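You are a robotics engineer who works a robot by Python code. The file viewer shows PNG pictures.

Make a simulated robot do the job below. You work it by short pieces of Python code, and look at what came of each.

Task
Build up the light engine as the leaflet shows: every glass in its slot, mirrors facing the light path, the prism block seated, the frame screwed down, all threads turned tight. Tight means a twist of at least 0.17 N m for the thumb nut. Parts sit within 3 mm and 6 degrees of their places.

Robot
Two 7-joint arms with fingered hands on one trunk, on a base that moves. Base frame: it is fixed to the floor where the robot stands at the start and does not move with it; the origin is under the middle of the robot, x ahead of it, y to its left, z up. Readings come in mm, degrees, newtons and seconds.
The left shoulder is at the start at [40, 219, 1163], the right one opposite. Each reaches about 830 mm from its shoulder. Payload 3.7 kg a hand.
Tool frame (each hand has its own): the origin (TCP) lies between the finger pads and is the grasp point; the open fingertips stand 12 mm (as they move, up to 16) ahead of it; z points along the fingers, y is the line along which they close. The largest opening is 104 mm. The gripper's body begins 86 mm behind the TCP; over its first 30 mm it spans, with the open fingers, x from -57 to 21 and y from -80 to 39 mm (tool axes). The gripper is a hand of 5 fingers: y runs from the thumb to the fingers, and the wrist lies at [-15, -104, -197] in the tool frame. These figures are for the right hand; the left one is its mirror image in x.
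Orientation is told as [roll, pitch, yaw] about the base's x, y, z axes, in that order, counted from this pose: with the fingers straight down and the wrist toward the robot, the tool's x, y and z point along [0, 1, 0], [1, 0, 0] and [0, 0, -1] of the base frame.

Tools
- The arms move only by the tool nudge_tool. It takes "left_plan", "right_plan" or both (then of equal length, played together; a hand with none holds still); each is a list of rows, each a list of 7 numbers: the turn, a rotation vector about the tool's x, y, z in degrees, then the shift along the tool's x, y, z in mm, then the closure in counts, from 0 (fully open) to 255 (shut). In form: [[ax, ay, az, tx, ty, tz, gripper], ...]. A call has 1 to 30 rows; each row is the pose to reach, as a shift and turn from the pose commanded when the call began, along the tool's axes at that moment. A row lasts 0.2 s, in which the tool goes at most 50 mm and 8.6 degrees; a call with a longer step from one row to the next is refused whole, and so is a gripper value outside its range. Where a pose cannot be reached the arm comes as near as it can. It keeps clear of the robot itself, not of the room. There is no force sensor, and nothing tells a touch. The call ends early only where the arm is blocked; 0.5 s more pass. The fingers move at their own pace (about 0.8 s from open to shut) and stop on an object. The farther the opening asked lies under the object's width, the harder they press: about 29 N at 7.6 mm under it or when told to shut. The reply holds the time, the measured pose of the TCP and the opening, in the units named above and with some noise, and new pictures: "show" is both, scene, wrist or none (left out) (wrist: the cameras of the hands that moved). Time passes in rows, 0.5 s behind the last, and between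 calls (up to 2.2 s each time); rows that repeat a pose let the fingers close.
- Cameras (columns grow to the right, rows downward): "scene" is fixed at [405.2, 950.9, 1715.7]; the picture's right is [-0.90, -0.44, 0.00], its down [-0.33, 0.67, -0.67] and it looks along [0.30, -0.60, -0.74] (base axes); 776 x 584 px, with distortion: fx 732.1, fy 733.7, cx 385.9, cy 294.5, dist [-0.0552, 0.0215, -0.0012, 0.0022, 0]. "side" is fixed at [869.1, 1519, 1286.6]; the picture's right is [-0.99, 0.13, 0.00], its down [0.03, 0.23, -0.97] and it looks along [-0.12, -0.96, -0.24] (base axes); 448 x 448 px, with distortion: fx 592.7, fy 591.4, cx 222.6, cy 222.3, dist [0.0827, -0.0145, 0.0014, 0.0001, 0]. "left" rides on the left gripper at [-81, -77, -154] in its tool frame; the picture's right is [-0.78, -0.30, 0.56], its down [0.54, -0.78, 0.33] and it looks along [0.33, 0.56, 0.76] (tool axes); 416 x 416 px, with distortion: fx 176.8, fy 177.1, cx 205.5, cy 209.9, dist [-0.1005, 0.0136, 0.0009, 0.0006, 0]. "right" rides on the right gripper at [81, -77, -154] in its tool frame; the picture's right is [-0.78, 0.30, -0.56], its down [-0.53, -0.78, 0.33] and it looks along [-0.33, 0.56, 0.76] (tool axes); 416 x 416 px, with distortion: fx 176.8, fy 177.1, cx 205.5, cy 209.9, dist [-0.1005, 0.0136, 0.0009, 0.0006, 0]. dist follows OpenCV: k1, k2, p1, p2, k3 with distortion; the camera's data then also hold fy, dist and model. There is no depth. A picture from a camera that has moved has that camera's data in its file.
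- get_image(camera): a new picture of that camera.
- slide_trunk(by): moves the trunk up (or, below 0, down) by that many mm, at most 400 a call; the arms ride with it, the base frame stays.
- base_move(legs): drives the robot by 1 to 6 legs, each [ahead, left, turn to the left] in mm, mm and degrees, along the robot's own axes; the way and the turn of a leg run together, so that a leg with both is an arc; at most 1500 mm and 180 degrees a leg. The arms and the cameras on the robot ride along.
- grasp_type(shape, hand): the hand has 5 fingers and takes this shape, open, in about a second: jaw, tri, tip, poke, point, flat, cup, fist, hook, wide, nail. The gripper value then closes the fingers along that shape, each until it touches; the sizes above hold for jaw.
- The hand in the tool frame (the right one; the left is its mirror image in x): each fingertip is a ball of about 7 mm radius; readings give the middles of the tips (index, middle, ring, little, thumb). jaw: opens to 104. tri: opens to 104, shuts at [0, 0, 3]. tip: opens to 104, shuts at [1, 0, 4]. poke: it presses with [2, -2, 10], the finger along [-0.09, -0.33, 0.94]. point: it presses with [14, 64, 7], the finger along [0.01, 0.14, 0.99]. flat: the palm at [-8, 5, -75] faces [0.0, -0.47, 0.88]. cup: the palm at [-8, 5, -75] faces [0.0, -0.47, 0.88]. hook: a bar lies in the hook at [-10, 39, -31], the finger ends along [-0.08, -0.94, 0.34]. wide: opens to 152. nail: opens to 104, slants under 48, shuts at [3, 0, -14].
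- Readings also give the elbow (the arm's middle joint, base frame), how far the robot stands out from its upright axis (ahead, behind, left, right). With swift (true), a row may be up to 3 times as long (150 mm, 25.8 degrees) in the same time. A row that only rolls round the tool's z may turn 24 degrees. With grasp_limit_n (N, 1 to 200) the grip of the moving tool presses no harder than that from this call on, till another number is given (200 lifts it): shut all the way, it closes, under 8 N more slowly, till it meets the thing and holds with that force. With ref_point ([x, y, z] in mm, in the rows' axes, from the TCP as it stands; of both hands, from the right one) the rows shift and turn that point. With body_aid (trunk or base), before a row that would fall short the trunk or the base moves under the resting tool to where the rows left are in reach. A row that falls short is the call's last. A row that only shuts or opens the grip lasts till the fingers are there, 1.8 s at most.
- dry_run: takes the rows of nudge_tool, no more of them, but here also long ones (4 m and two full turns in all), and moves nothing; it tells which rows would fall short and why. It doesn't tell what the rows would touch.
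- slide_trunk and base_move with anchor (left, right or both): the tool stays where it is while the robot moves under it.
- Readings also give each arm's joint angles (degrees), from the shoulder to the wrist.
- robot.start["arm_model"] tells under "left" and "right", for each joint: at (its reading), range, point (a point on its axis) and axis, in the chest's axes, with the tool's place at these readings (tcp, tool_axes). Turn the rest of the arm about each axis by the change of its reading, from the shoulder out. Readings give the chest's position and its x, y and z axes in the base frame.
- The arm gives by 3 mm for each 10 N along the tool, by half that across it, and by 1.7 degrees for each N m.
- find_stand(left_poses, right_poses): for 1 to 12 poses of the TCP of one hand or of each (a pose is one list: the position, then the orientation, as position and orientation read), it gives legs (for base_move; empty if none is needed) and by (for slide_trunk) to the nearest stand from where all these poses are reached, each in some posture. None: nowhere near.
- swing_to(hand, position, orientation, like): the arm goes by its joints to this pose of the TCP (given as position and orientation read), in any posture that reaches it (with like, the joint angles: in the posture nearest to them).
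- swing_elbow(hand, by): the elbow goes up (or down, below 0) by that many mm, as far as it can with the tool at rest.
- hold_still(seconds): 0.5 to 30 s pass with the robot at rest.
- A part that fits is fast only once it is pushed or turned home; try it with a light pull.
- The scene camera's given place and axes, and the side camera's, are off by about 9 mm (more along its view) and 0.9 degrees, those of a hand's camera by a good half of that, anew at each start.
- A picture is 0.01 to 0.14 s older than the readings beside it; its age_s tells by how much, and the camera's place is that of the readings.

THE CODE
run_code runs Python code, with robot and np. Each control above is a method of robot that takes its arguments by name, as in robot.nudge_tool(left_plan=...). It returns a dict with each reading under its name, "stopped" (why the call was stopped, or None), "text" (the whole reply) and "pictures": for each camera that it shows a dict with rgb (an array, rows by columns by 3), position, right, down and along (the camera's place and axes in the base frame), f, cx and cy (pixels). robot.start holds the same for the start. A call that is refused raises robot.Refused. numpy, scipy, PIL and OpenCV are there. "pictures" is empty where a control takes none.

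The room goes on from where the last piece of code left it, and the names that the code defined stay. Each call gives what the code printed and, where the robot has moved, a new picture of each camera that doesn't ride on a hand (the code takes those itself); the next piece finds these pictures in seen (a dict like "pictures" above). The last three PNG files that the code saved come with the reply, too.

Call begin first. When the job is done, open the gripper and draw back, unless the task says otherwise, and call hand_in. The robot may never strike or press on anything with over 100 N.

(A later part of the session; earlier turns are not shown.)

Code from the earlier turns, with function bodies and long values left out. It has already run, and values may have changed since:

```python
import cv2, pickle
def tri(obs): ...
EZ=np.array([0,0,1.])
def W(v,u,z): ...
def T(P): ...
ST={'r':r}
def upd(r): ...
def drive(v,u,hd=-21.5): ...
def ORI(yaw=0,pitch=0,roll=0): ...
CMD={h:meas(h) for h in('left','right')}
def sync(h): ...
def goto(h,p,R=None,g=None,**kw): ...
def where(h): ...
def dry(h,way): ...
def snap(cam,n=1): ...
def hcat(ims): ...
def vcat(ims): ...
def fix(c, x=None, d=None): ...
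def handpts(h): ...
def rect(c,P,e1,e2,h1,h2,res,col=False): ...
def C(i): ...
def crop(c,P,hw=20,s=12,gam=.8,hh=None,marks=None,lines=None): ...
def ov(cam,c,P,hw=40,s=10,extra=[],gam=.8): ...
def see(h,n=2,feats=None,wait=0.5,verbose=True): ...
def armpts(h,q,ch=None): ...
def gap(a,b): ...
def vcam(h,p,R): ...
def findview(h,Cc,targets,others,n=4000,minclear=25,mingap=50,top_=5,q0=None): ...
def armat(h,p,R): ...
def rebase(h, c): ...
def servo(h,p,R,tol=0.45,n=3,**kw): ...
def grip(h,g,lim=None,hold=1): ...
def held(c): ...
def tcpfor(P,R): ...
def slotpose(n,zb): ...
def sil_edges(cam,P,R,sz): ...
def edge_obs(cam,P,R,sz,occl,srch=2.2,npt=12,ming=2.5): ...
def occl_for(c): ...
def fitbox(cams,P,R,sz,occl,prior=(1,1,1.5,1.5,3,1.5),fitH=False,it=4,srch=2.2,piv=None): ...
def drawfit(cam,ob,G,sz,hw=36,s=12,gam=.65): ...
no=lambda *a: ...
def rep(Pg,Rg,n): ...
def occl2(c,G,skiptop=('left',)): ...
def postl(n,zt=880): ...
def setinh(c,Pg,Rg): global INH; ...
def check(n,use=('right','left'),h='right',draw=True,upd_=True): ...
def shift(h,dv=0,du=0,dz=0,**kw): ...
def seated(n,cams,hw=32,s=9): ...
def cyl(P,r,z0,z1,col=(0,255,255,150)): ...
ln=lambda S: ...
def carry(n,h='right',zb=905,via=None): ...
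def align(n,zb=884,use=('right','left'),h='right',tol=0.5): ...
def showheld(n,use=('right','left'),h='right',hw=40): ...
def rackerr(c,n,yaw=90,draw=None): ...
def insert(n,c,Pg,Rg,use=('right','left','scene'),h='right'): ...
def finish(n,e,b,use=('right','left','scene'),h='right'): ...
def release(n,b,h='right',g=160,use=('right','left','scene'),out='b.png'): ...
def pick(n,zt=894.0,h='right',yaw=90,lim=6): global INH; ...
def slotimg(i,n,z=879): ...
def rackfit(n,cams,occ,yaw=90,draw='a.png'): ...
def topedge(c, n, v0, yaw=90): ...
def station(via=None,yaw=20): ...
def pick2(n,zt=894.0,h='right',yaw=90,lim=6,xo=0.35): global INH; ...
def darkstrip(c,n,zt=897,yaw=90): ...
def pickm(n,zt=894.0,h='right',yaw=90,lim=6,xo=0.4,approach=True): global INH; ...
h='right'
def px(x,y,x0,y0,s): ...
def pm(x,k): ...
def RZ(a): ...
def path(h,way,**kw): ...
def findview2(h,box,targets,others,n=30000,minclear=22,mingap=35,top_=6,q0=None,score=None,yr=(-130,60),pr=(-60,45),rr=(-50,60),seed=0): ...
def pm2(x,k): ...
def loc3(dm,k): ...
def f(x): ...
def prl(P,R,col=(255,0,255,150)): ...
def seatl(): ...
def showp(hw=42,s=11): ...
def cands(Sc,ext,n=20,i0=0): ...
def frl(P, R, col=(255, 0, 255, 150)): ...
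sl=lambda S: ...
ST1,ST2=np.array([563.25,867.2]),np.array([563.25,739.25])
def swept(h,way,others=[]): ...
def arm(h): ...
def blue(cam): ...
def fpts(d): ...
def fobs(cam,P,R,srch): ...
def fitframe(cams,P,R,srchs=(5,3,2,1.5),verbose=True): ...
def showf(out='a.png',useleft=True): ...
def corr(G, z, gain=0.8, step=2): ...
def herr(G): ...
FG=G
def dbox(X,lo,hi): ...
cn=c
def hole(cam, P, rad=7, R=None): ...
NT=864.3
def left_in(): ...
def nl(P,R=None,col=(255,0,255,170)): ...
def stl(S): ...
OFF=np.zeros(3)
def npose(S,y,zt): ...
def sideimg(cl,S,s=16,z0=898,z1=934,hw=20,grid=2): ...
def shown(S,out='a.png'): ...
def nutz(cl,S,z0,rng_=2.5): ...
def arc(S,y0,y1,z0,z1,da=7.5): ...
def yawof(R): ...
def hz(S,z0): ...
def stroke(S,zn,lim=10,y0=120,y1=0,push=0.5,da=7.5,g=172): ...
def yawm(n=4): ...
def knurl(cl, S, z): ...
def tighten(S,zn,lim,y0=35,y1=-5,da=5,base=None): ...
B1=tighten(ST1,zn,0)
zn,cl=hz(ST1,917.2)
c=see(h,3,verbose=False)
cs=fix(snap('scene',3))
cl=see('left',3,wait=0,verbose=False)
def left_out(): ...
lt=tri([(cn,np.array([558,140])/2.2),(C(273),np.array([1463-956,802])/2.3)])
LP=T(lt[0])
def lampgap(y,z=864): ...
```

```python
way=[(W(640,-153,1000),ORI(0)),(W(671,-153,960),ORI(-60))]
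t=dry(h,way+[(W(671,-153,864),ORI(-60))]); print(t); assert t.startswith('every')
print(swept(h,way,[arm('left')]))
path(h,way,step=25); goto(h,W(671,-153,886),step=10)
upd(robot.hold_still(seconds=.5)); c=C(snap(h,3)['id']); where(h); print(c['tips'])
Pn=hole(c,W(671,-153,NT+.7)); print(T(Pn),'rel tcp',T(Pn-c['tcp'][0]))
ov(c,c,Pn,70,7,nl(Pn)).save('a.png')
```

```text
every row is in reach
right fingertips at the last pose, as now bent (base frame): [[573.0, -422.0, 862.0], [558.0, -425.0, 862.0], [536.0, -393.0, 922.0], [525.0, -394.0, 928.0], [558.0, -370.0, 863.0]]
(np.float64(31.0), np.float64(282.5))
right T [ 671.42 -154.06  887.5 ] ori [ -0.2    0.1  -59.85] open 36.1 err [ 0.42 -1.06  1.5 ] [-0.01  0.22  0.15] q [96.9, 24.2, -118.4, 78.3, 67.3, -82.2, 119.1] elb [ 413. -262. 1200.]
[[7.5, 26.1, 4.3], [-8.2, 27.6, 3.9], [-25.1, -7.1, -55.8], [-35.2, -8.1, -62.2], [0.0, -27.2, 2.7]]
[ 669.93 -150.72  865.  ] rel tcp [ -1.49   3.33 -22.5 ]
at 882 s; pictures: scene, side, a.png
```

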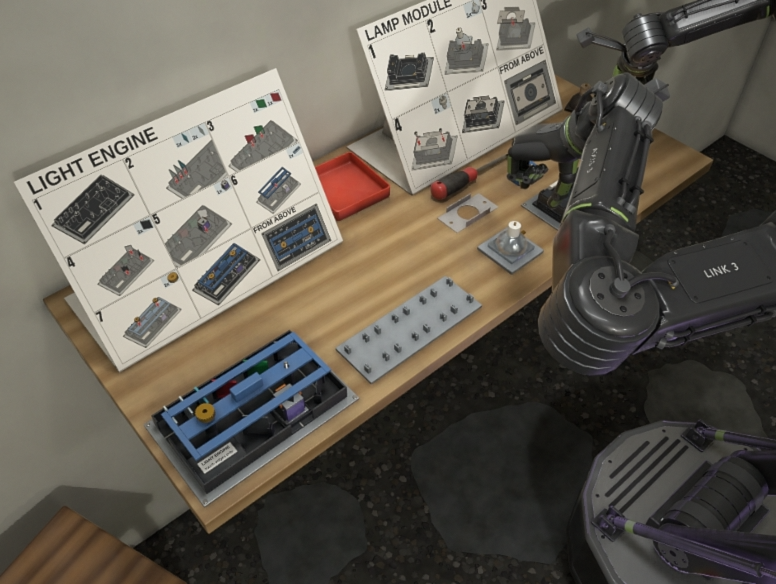

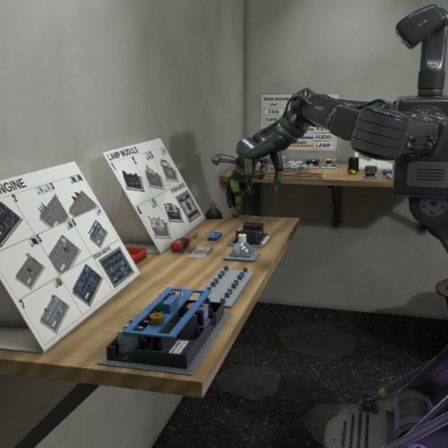

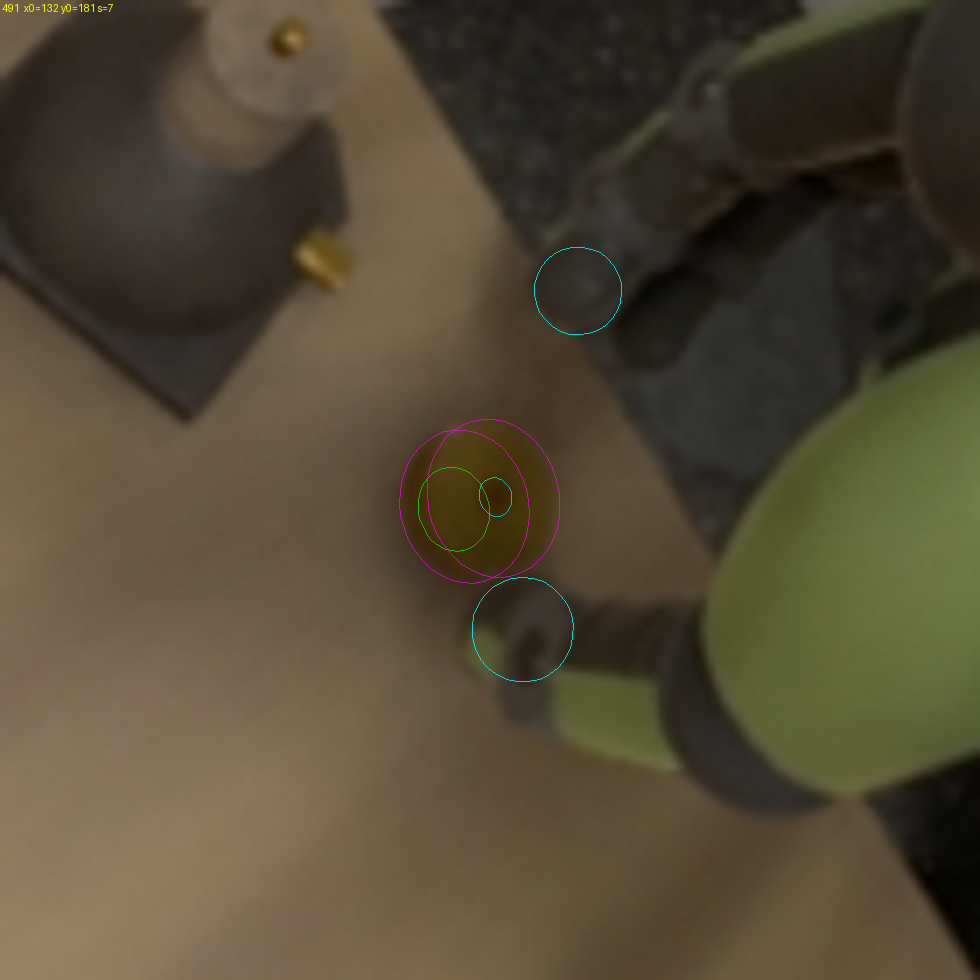

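```python
shift(h,-0.6,2.7,-5,step=3); shift(h,0,0,865.5-887.5+5,step=4)
upd(robot.hold_still(seconds=.5)); ca=C(snap(h,3)['id']); where(h)
grip(h,255,10,2); upd(robot.hold_still(seconds=.5)); cb=C(snap(h,3)['id']); print(cb['tips'])
shift(h,0,0,16,step=4); upd(robot.hold_still(seconds=.5)); c=C(snap(h,3)['id']); print(c['tips'],ST['r'][h+'_opening'])
ims=[]
for k in(ca,cb,c):
    Pn=hole(k,k['tcp'][0]+k['tcp'][1]@[-1,-1,.5]); print('in tool',k['tcp'][1].T@(Pn-k['tcp'][0])); ims.append(ov(k,k,Pn,36,9,nl(Pn),.6))
hcat(ims).save('a.png')
```

```text
right T [ 670.67 -150.91  866.8 ] ori [ -0.2    0.1  -59.75] open 36.1 err [ 0.27 -0.61  2.8 ] [-0.01  0.22  0.25] q [94.1, 22.9, -119.5, 76.5, 66.0, -80.2, 120.7] elb [ 418. -258. 1190.]
grip 255 14.1 [9.3, 15.2, 4.7] [-0.1, -16.0, 3.2]
[[9.3, 15.2, 4.7], [-9.4, 16.4, 5.0], [-25.4, -6.8, -64.7], [-35.3, -7.1, -69.1], [0.7, -17.4, 2.7]]
[[9.3, 15.2, 4.7], [-9.4, 16.4, 5.0], [-24.6, -3.6, -65.7], [-36.9, -5.2, -69.8], [1.1, -16.2, 3.3]] 14.4
in tool [-0.13  0.51  0.49]
in tool [-0.1   2.45  0.49]
in tool [1.23 2.03 0.49]
at 888 s; pictures: scene, side, a.png
```

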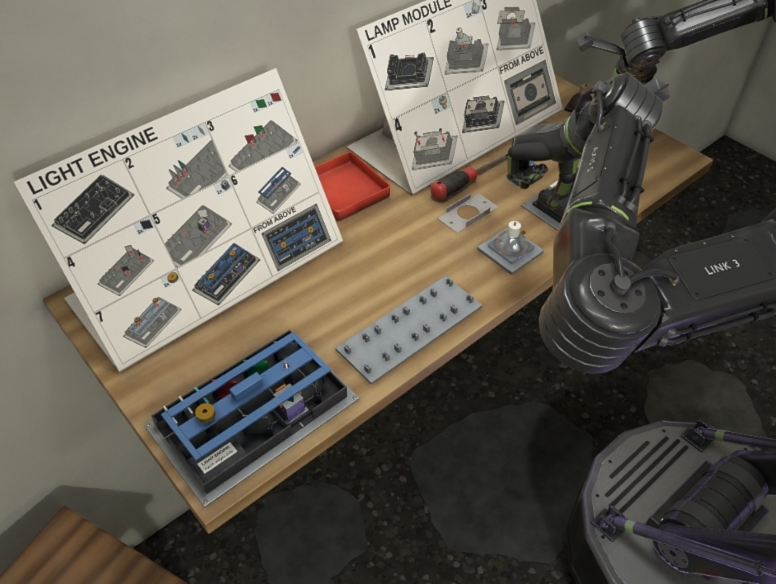

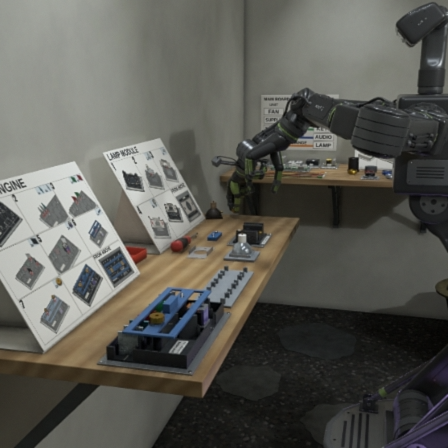

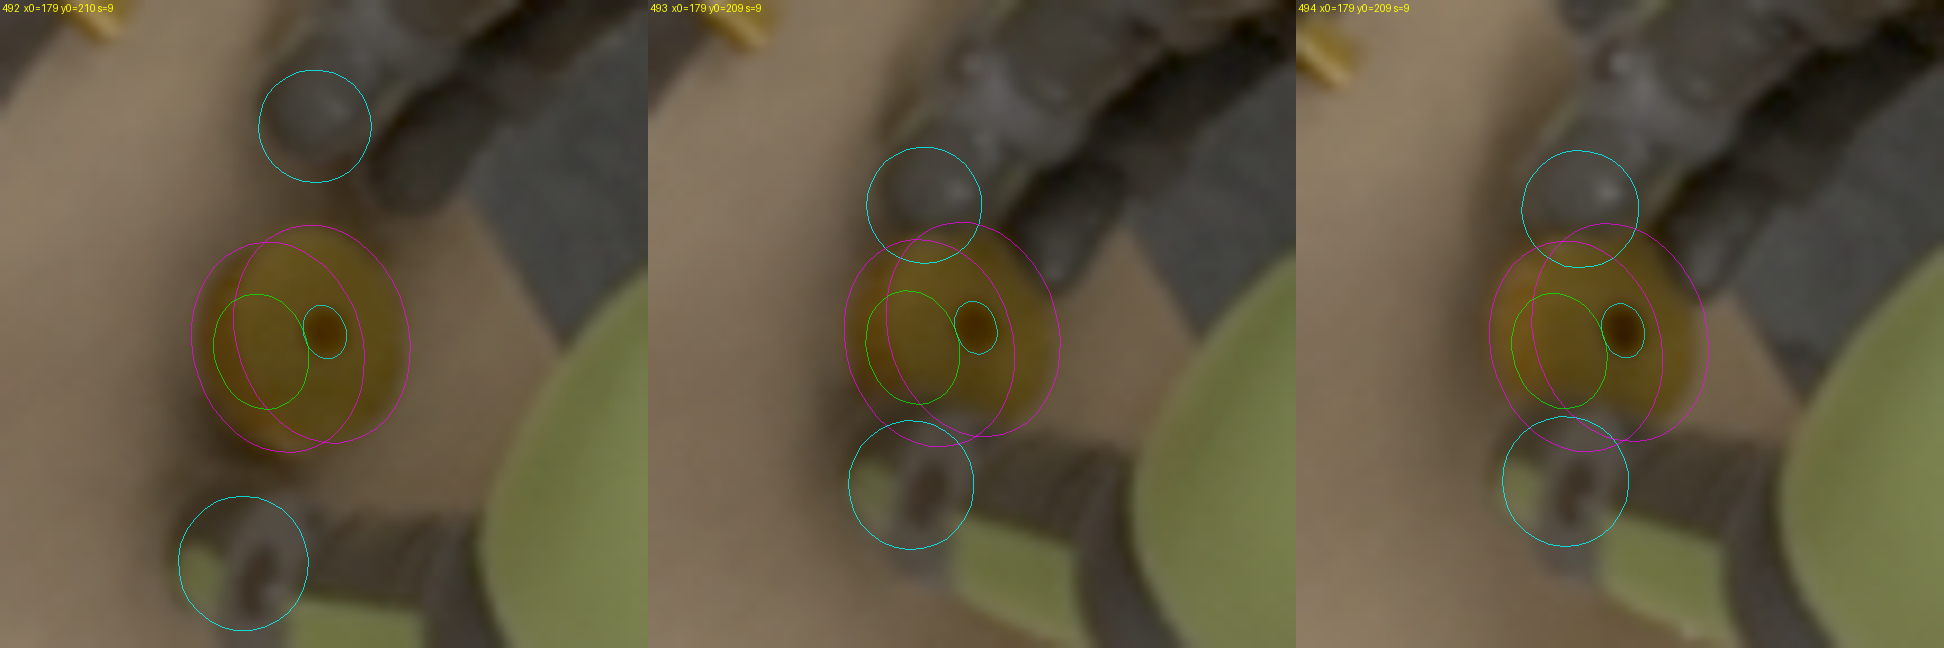

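```python
shift(h,-3,0,50,step=10); path(h,[(W(660,-153,985),ORI(-55)),(W(600,-140,1010),ORI(-5)),(W(545,-130,1020),ORI(35))],step=25); where(h)
drive(88,800,-22.35); sync('left'); sync('right'); where(h)
oth=[armat('right',W(*ST2,z),ORI(y)) for z in(912,940) for y in(-10,30,60,90,120)]
tg=[W(*ST2,910),W(*ST2,940)]
# a side view that passes in front of the handle and the first nut
res=findview2('left',[(400,520),(830,960),(930,990)],tg,oth,n=50000,top_=8,mingap=30,yr=(-130,30),pr=(-60,45),rr=(-50,70),score=lambda C_:2*(C_[2]-930))
```

```text
right T [ 545.26 -129.92 1021.  ] ori [-0.1  -0.3  34.75] open 14.6 err [0.26 0.08 1.  ] [ 0.09 -0.3  -0.25] q [117.2, 61.6, -113.8, 116.9, 88.1, -49.4, 22.1] elb [ 270. -417. 1242.]
robot at [ 84.07 809.04   0.  ] -22.9
right T [ 554.35  607.97 1019.9 ] ori [-0.   -0.2  34.85] open 15.0 err [0. 0. 0.] [0. 0. 0.] q [117.2, 61.6, -113.8, 116.8, 88.1, -49.5, 22.2] elb [ 280.  318. 1242.]
0 [-72. -42.  47.] tcp [681. 838. 989.] cam [494. 868. 970.] clear 23 gap 29 uv [363. 106.] [ 64.  41. -84. 105. -34. -30.  70.]
1 [-85. -35.  54.] tcp [693. 842. 998.] cam [514. 903. 974.] clear 27 gap 41 uv [342.  75.] [ 55.  40. -68. 100.  -1. -11.  24.]
2 [-56. -43.  50.] tcp [591. 980. 956.] cam [404. 954. 931.] clear 22 gap 86 uv [320.  43.] [  75.   60. -116.  126.  -49.  -61.   87.]
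3 [-74. -58.  34.] tcp [668. 835. 994.] cam [491. 901. 973.] clear 26 gap 52 uv [374. 175.] [ 39.  37. -52.  98.  26.   3.   9.]
4 [-74. -24.  57.] tcp [683. 871. 994.] cam [496. 898. 977.] clear 30 gap 31 uv [309.  37.] [ 78.  43. -97. 109. -14. -36.  47.]
5 [-88. -33.  65.] tcp [ 687.  857. 1020.] cam [511. 910. 972.] clear 25 gap 43 uv [345.  49.] [ 51.  42. -64. 105. -17. -15.  29.]
6 [-38. -40.  41.] tcp [583. 952. 960.] cam [404. 886. 960.] clear 23 gap 50 uv [342.  45.] [  78.   48. -114.  131.  -27.  -83.   78.]
7 [-68. -53.  60.] tcp [ 588.  931. 1005.] cam [408. 913. 947.] clear 25 gap 33 uv [368. 101.] [  79.   52. -120.  126.  -57.  -71.   91.]
140 cands
at 899 s; pictures: scene, side
```

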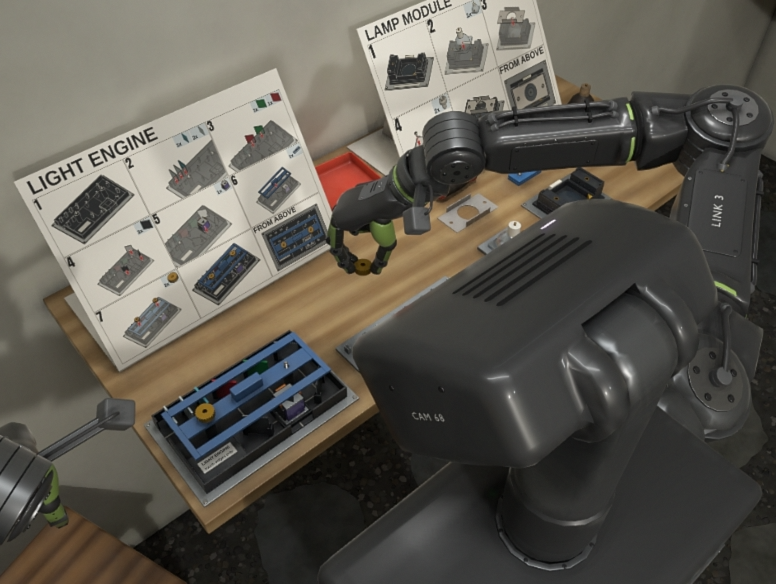

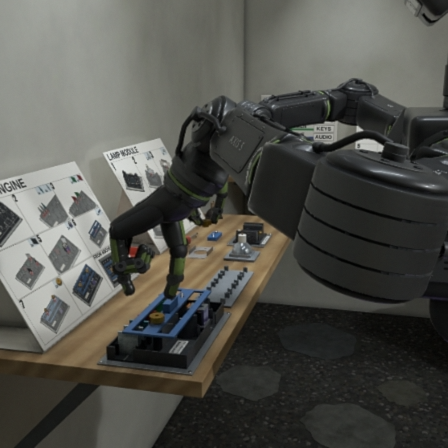

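```python
px_,Rx,qx=res[6]; X_,r_=armpts('left',qx); print('arm lowest over table',min((T(p)[2]-r) for p,r in zip(X_,r_) if T(p)[0]+r>465 and T(p)[1]-r<945))
way=[(px_+W(0,50,50),Rx),(px_,Rx)]; sw=swept('left',way,[arm('right')]); t=dry('left',way); print(sw,t); assert min(sw)>15 and t.startswith('every')
path('left',way,step=25,astep=6); where('left')
way=[(W(560,700,985),ORI(80)),(W(*ST2,955),ORI(120))]; sw=swept(h,way,[arm('left')]); print(sw); assert min(sw)>15
path(h,way,step=25)
print(swept(h,[(W(*ST2,940),ORI(y)) for y in(120,60,0,-10)],[arm('left')]))
REC=[]
for y in(120,90,60,30,0):
    goto(h,W(*ST2,936),ORI(y),step=10); c=see(h,3); cl=see('left',3,wait=0,verbose=False); cs=fix(snap('scene',3)); REC.append((y,c,cl,cs,T(c['true'][0]-CMD[h][0]))); print('   ',c['tips'][0],c['tips'][1],c['tips'][4],'gap',round(gap(arm('left'),arm('right'))))
vcat([hcat([crop(r[k],r[1]['true'][0]-4*EZ,24,8,.7,lines=nl(r[1]['true'][0]+r[1]['true'][1]@[-.7,-1.5,1])) for r in REC]) for k in(1,2,3)]).save('a.png')
```

```text
arm lowest over table 950.3833978866944
(np.float64(23.2), np.float64(256.5)) every row is in reach
left fingertips at the last pose, as now bent (base frame): [[914.0, 640.0, 975.0], [865.0, 671.0, 989.0], [864.0, 686.0, 1001.0], [864.0, 696.0, 1009.0], [894.0, 676.0, 941.0]]
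left T [583.01 951.15 961.3 ] ori [ 41.1  -39.7  -38.35] open 35.7 err [-0.15 -0.45  0.9 ] [ 0.13 -0.1   0.08] q [74.4, 48.2, -109.8, 131.4, -27.2, -82.0, 74.6] elb [ 347. 1250. 1105.]
(np.float64(26.0), np.float64(102.3))
(np.float64(11.0), np.float64(60.5))
pic 495 right true [561.85 739.07 937.75] minus cmd [-1.4  -0.18  1.75] [0.06 0.17 0.23] open 14.4
    [8.2, 15.1, 4.3] [-9.4, 16.4, 5.0] [-0.1, -17.0, 3.6] gap 108
pic 498 right true [561.86 739.32 939.05] minus cmd [-1.39  0.07  3.05] [0.36 0.   0.24] open 15.4
    [8.4, 13.9, 3.9] [-8.6, 16.2, 3.9] [0.4, -16.9, 3.3] gap 103
pic 501 right true [563.97 738.57 938.97] minus cmd [ 0.72 -0.68  2.97] [-0.06 -0.08  0.11] open 15.4
    [8.4, 13.9, 3.9] [-8.5, 16.8, 5.4] [0.4, -16.9, 3.3] gap 109
pic 504 right true [563.4  738.13 939.25] minus cmd [ 0.15 -1.12  3.25] [-0.05  0.19  0.41] open 15.4
    [8.4, 13.9, 3.9] [-8.5, 16.8, 5.4] [0.4, -16.9, 3.3] gap 119
pic 507 right true [563.79 737.25 939.09] minus cmd [ 0.54 -2.    3.09] [-0.34 -0.14  0.21] open 15.4
    [8.4, 13.9, 3.9] [-8.5, 16.8, 5.4] [0.4, -16.9, 3.3] gap 73
at 914 s; pictures: scene, side, a.png
```

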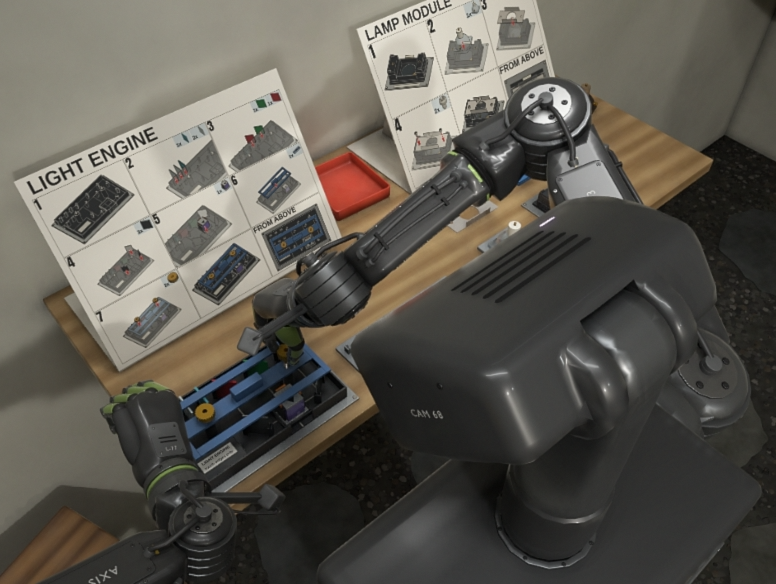

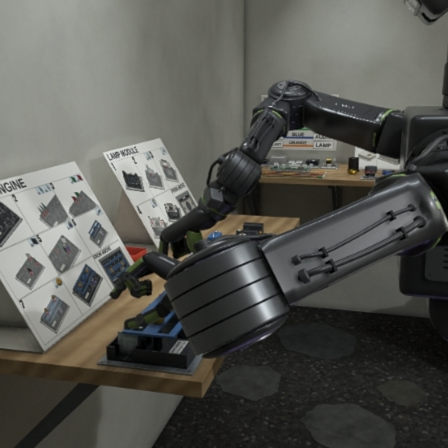

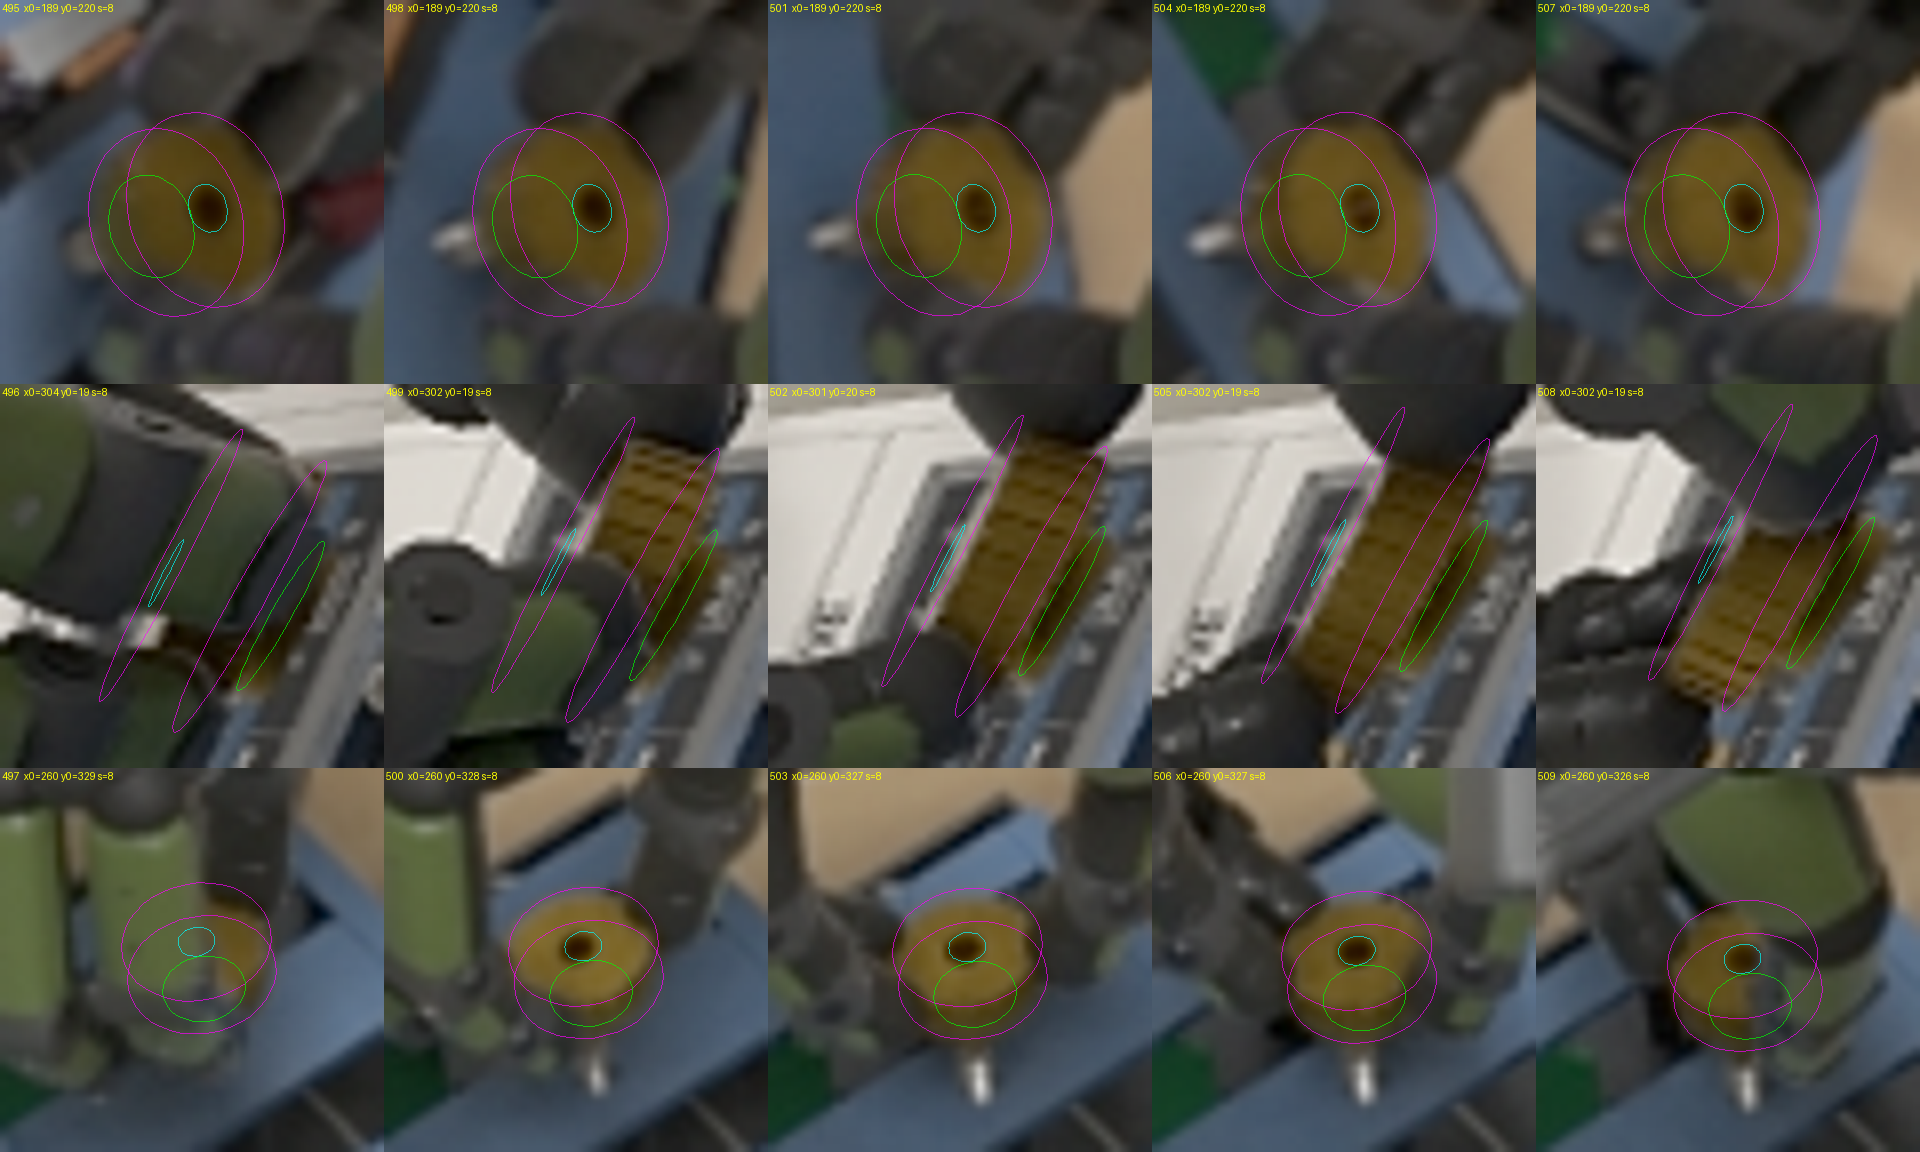

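```python
A=np.zeros((3,3)); bb=np.zeros(3); rays=[]
for y,c,cl,cs,e in REC:
    p,R=c['true']
    for cam in([c,cs] if 30<=y<=90 else [c]):
        P=hole(cam,p+R@[-1,-1,1.8]); o=R.T@(cam['position']-p); d=R.T@(P-cam['position']); d/=np.linalg.norm(d); rays.append((o,d,y,cam['cam']))
        M=np.eye(3)-np.outer(d,d); A+=M; bb+=M@o
X=np.linalg.solve(A,bb); print(X)
for o,d,y,k in rays: print(y,k,o+d*(1.8-o[2])/d[2])
ERR={120:(-1.4,-0.1),90:(-0.9,-0.2),60:(0.2,-0.6),30:(0.35,-1.15),0:(0.5,-2.0),-30:(0.4,-2.8)}; OFF[:]=[0,0,-3.05]
AX=np.array([-0.9,-1.4,1.8])
goto(h,*npose(ST2,45,934)); goto(h,*npose(ST2,45,927.5),step=2)
c,cl,cs,b=shown(ST2); print(nutz(cl,ST2,927.5))
```

```text
[-2.02 -0.8   2.6 ]
120 right [-1.54 -1.07  1.8 ]
90 right [-1.65 -0.9   1.8 ]
90 scene [-1.56 -0.64  1.8 ]
60 right [-1.64 -1.1   1.8 ]
60 scene [-0.86 -0.8   1.8 ]
30 right [-1.9  -1.46  1.8 ]
30 scene [-1.01 -1.19  1.8 ]
0 right [-1.85 -1.28  1.8 ]
tcp [563.21 741.15 929.35] nut top (by hand) [562.86 739.52 927.56] bore in tool [-1.68 -1.26  1.8 ] open 15.4 [8.4, 13.9, 3.9] [-7.9, 16.3, 3.5] [0.4, -16.9, 3.3]
(np.float64(926.9780733146465), np.float64(17.797470432495032))
at 917 s; pictures: scene, side, a.png
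```

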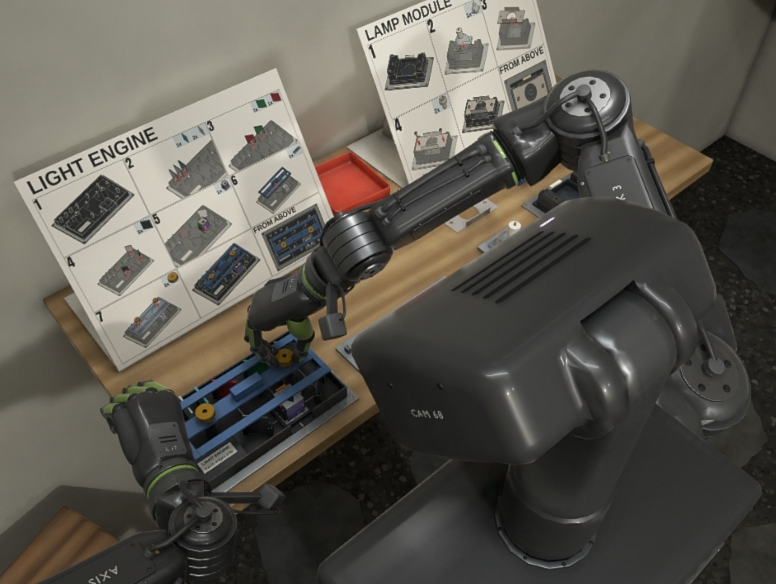

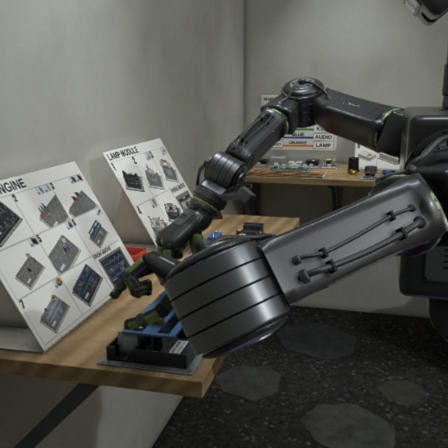

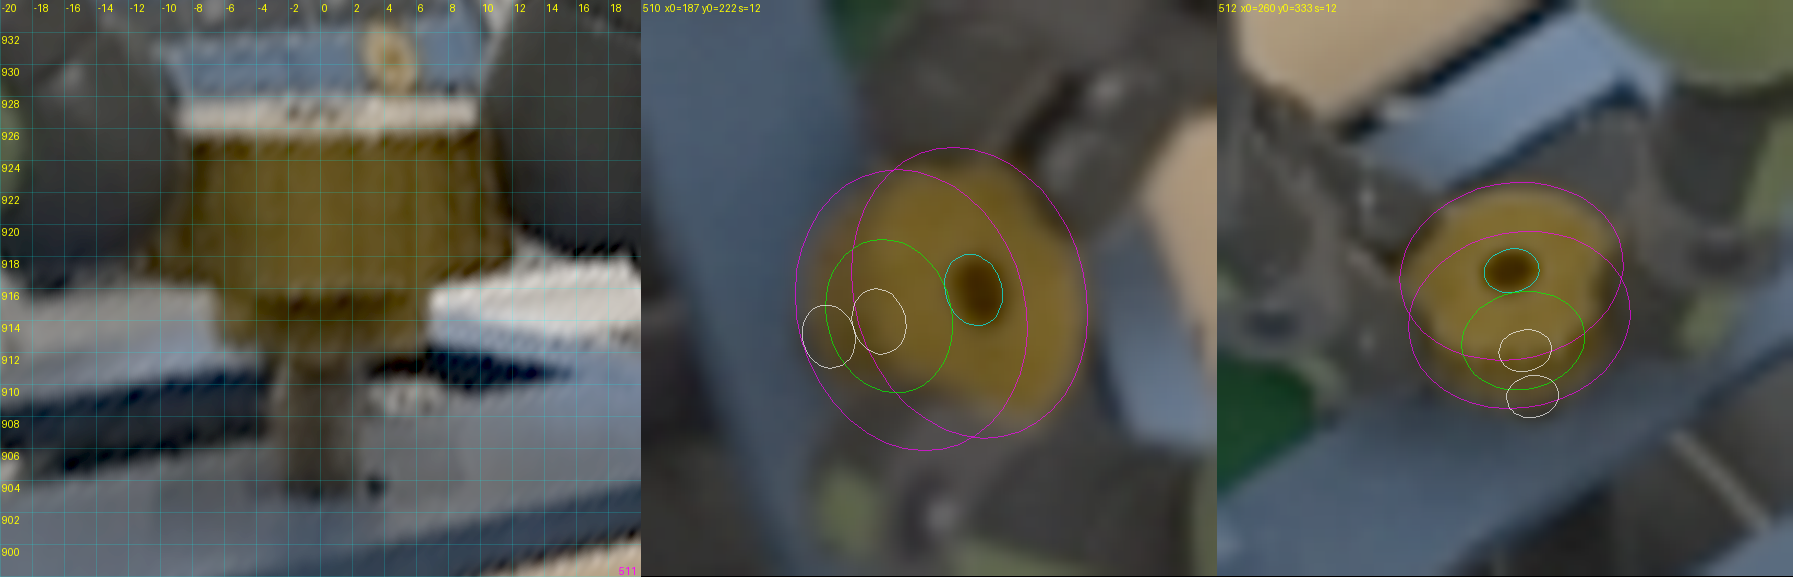

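```python
nutz_old=nutz
def nutz(cl,S,z0,rng_=2.5):
    # upper front edge of the knurled band (bright top above, yellow band below)
    d=T(cl['position'])[:2]-S; d/=np.linalg.norm(d); e=W(d[1],-d[0],0)*-1
    im,ok,_=rect(cl,W(*(S+12.3*d),z0),e,EZ,2.5,rng_,0.1,True); g=im[...,2].astype(float).mean(1); zs=z0+np.linspace(-rng_,rng_,len(g))
    gr=np.gradient(cv2.GaussianBlur(g[:,None],(0,0),2)[:,0],.1); k=gr.argmax(); a,b=max(0,k-8),min(len(g),k+9); w=np.clip(gr[a:b]-.3*gr[k],0,None)
    return (w*zs[a:b]).sum()/w.sum(),gr[k]
print(nutz(cl,ST2,927))
AX=np.array([-1.2,-1.3,2.2]); ims=[]
for zt in(925.5,924,922.7,921.7,920.7,919.7):
    goto(h,*npose(ST2,45,zt),step=1); c,cl,cs,b=shown(ST2); ims.append(sideimg(cl,ST2,15,hw=16)); zn,q_=nutz(cl,ST2,max(zt,921),2.5); print('   cmd',zt,'seen',round(zn,2),round(q_))
    if zn-zt>0.7: break
hcat(ims[-4:]).save('b.png')
```

```text
(np.float64(927.3059313187848), np.float64(77.78770293973056))
tcp [563.06 741.07 927.65] nut top (by hand) [562.98 739.29 925.45] bore in tool [-1.93 -1.07  2.2 ] open 15.4 [8.4, 13.9, 3.9] [-7.9, 16.3, 3.5] [0.4, -16.9, 3.3]
   cmd 925.5 seen 925.7 73
tcp [562.74 741.16 926.03] nut top (by hand) [562.66 739.38 923.84] bore in tool [-1.93 -1.1   2.2 ] open 15.4 [8.4, 13.9, 3.9] [-7.9, 16.3, 3.5] [0.4, -16.9, 3.3]
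   cmd 924 seen 923.91 89
tcp [562.95 740.65 924.35] nut top (by hand) [562.88 738.88 922.15] bore in tool [-1.45 -1.2   2.2 ] open 15.2 [9.0, 13.6, 3.7] [-9.5, 15.4, 3.6] [0.4, -16.9, 3.3]
   cmd 922.7 seen 924.3 100
at 920 s; pictures: scene, side, a.png, b.png
```

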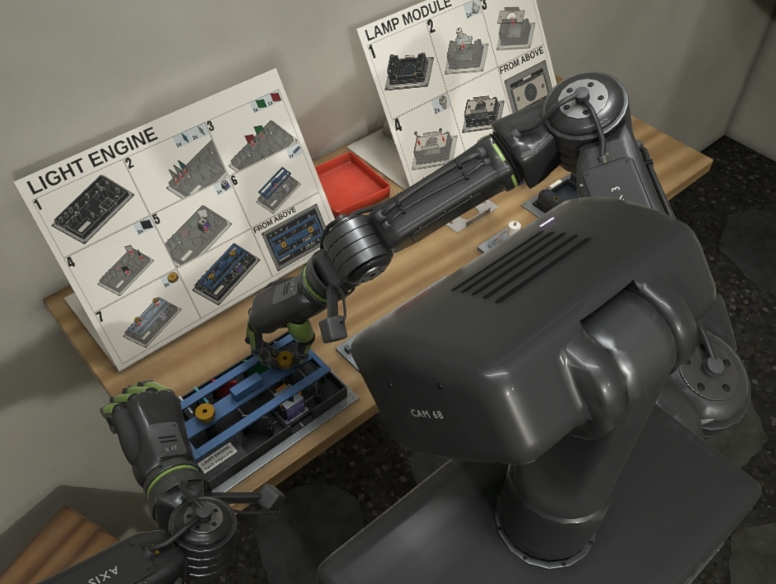

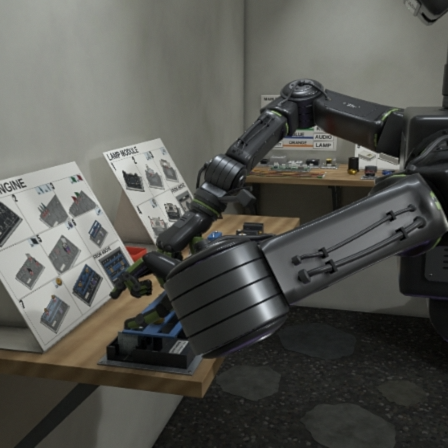

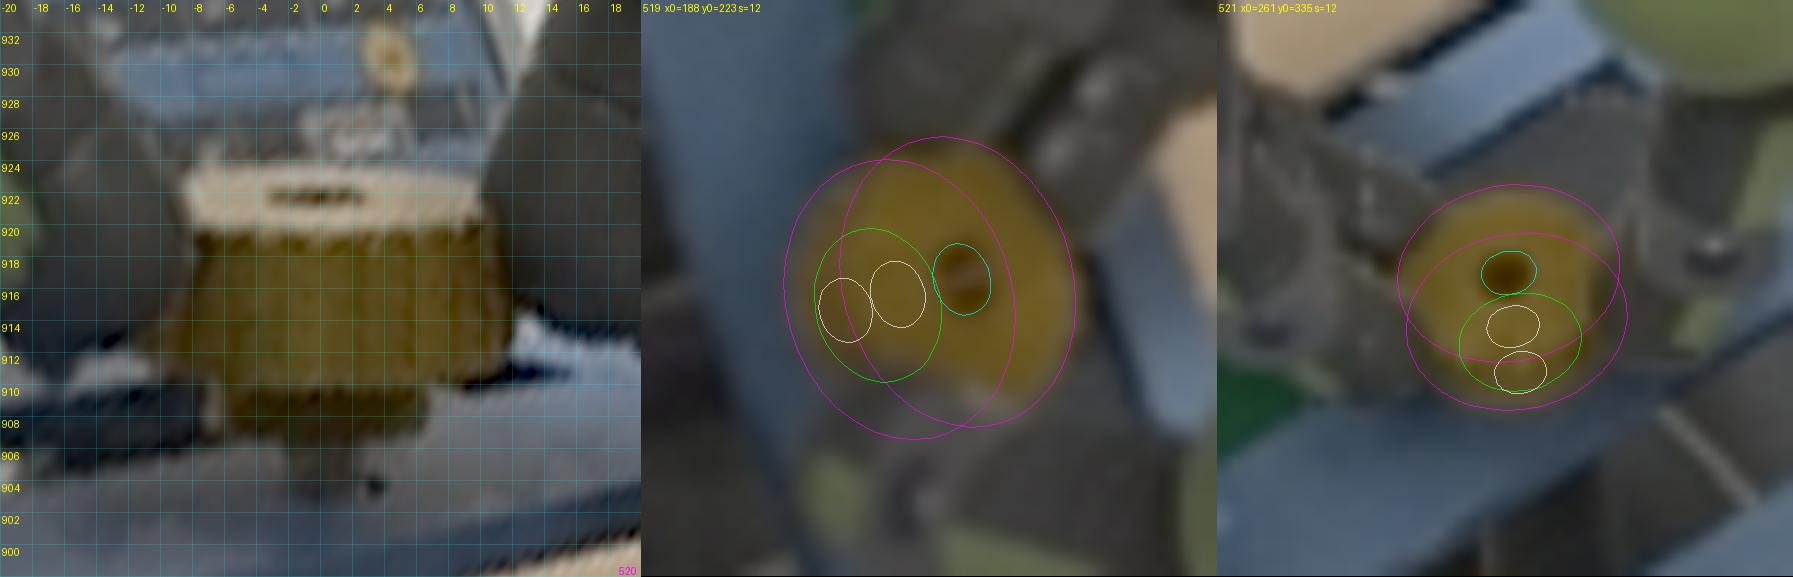

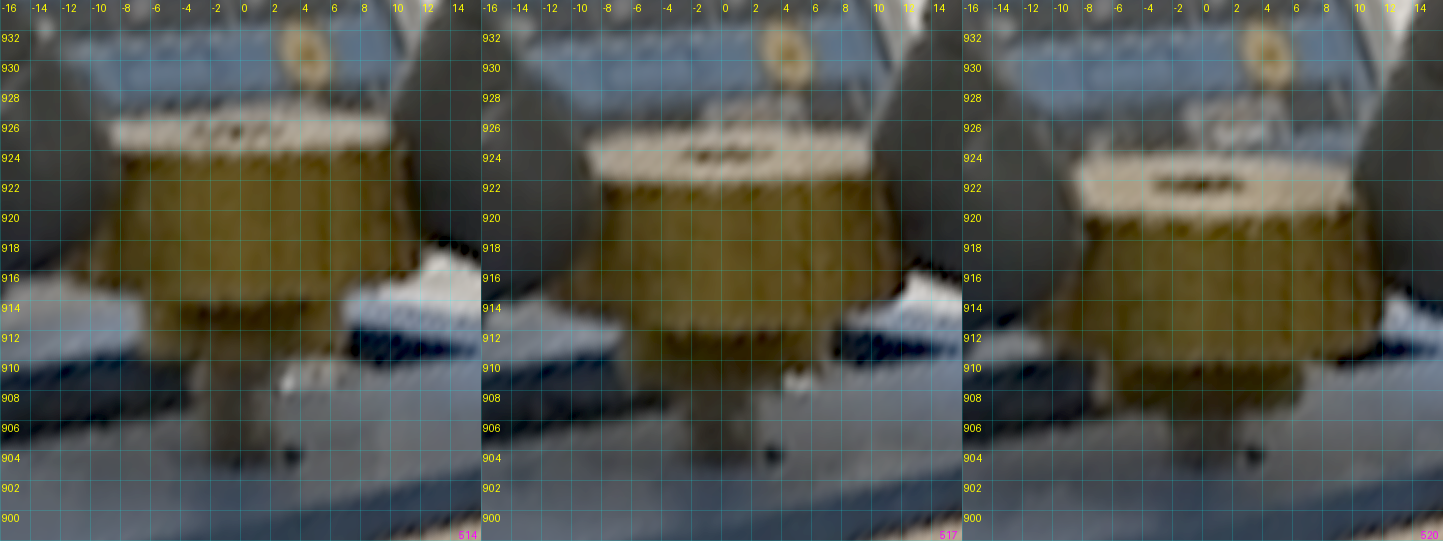

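```python
nutz=nutz_old
print(nutz(cl,ST2,921.7))
for zt in(921.5,920.5):
    goto(h,*npose(ST2,45,zt),step=1); zn,cl=hz(ST2,921.3); print(zt,zn)
path(h,arc(ST2,45,0,920.5,920.3),astep=8); zn,cl=hz(ST2,921); print(zn); ims=[sideimg(cl,ST2,15,hw=16)]
AX=np.array([-0.5,-1.0,0.0]); LOG2=[]
for k in range(4):
    z0=zn; stroke(ST2,zn); zn,cl=hz(ST2,zn-.3); c=see(h,2,wait=0,verbose=False); print(k,round(zn,2),round(z0-zn,2),'off',T(c['true'][0]+c['true'][1]@AX)-np.r_[ST2,zn]); ims.append(sideimg(cl,ST2,15,hw=16))
hcat(ims[-4:]).save('b.png'); c,cl,cs,b=shown(ST2)
```

```text
(np.float64(921.7151319007852), np.float64(212.3282939215181))
921.5 921.7000241171928
920.5 921.7000382953199
921.8081370995681
   tips [8.2, 13.6, 4.4] [-8.7, 15.4, 4.5] [-0.2, -17.2, 3.0] -> [9.5, 13.9, 3.7] [-8.7, 15.4, 4.5] [-1.2, -17.5, 2.0] yaw lag 0.05
0 921.45 0.36 off [ 0.14  0.41 -0.74]
   tips [8.8, 12.8, 4.3] [-8.3, 16.4, 4.4] [-0.3, -21.0, 2.1] -> [8.8, 14.5, 3.8] [-9.4, 14.9, 4.2] [0.6, -18.2, 2.3] yaw lag -0.15
1 921.07 0.38 off [ 0.19  0.55 -0.01]
   tips [7.9, 14.8, 4.3] [-7.4, 16.1, 3.8] [-0.4, -18.0, 3.8] -> [8.4, 14.0, 4.1] [-9.1, 14.2, 3.9] [-0.4, -18.0, 3.8] yaw lag 0.05
2 920.72 0.35 off [ 0.17  0.77 -0.24]
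   tips [9.0, 13.7, 4.2] [-8.8, 14.7, 4.0] [0.1, -17.6, 3.5] -> [9.0, 13.7, 4.2] [-8.8, 14.7, 4.0] [0.0, -17.2, 2.6] yaw lag -0.05
3 920.43 0.28 off [-0.21  0.01 -0.11]
tcp [564.04 739.79 920.3 ] nut top (by hand) [563.04 739.29 920.29] bore in tool [-0.57 -0.91  0.  ] open 17.0 [9.0, 13.7, 4.2] [-8.8, 14.7, 4.0] [0.0, -17.2, 2.6]
at 966 s; pictures: scene, side, b.png, a.png
```

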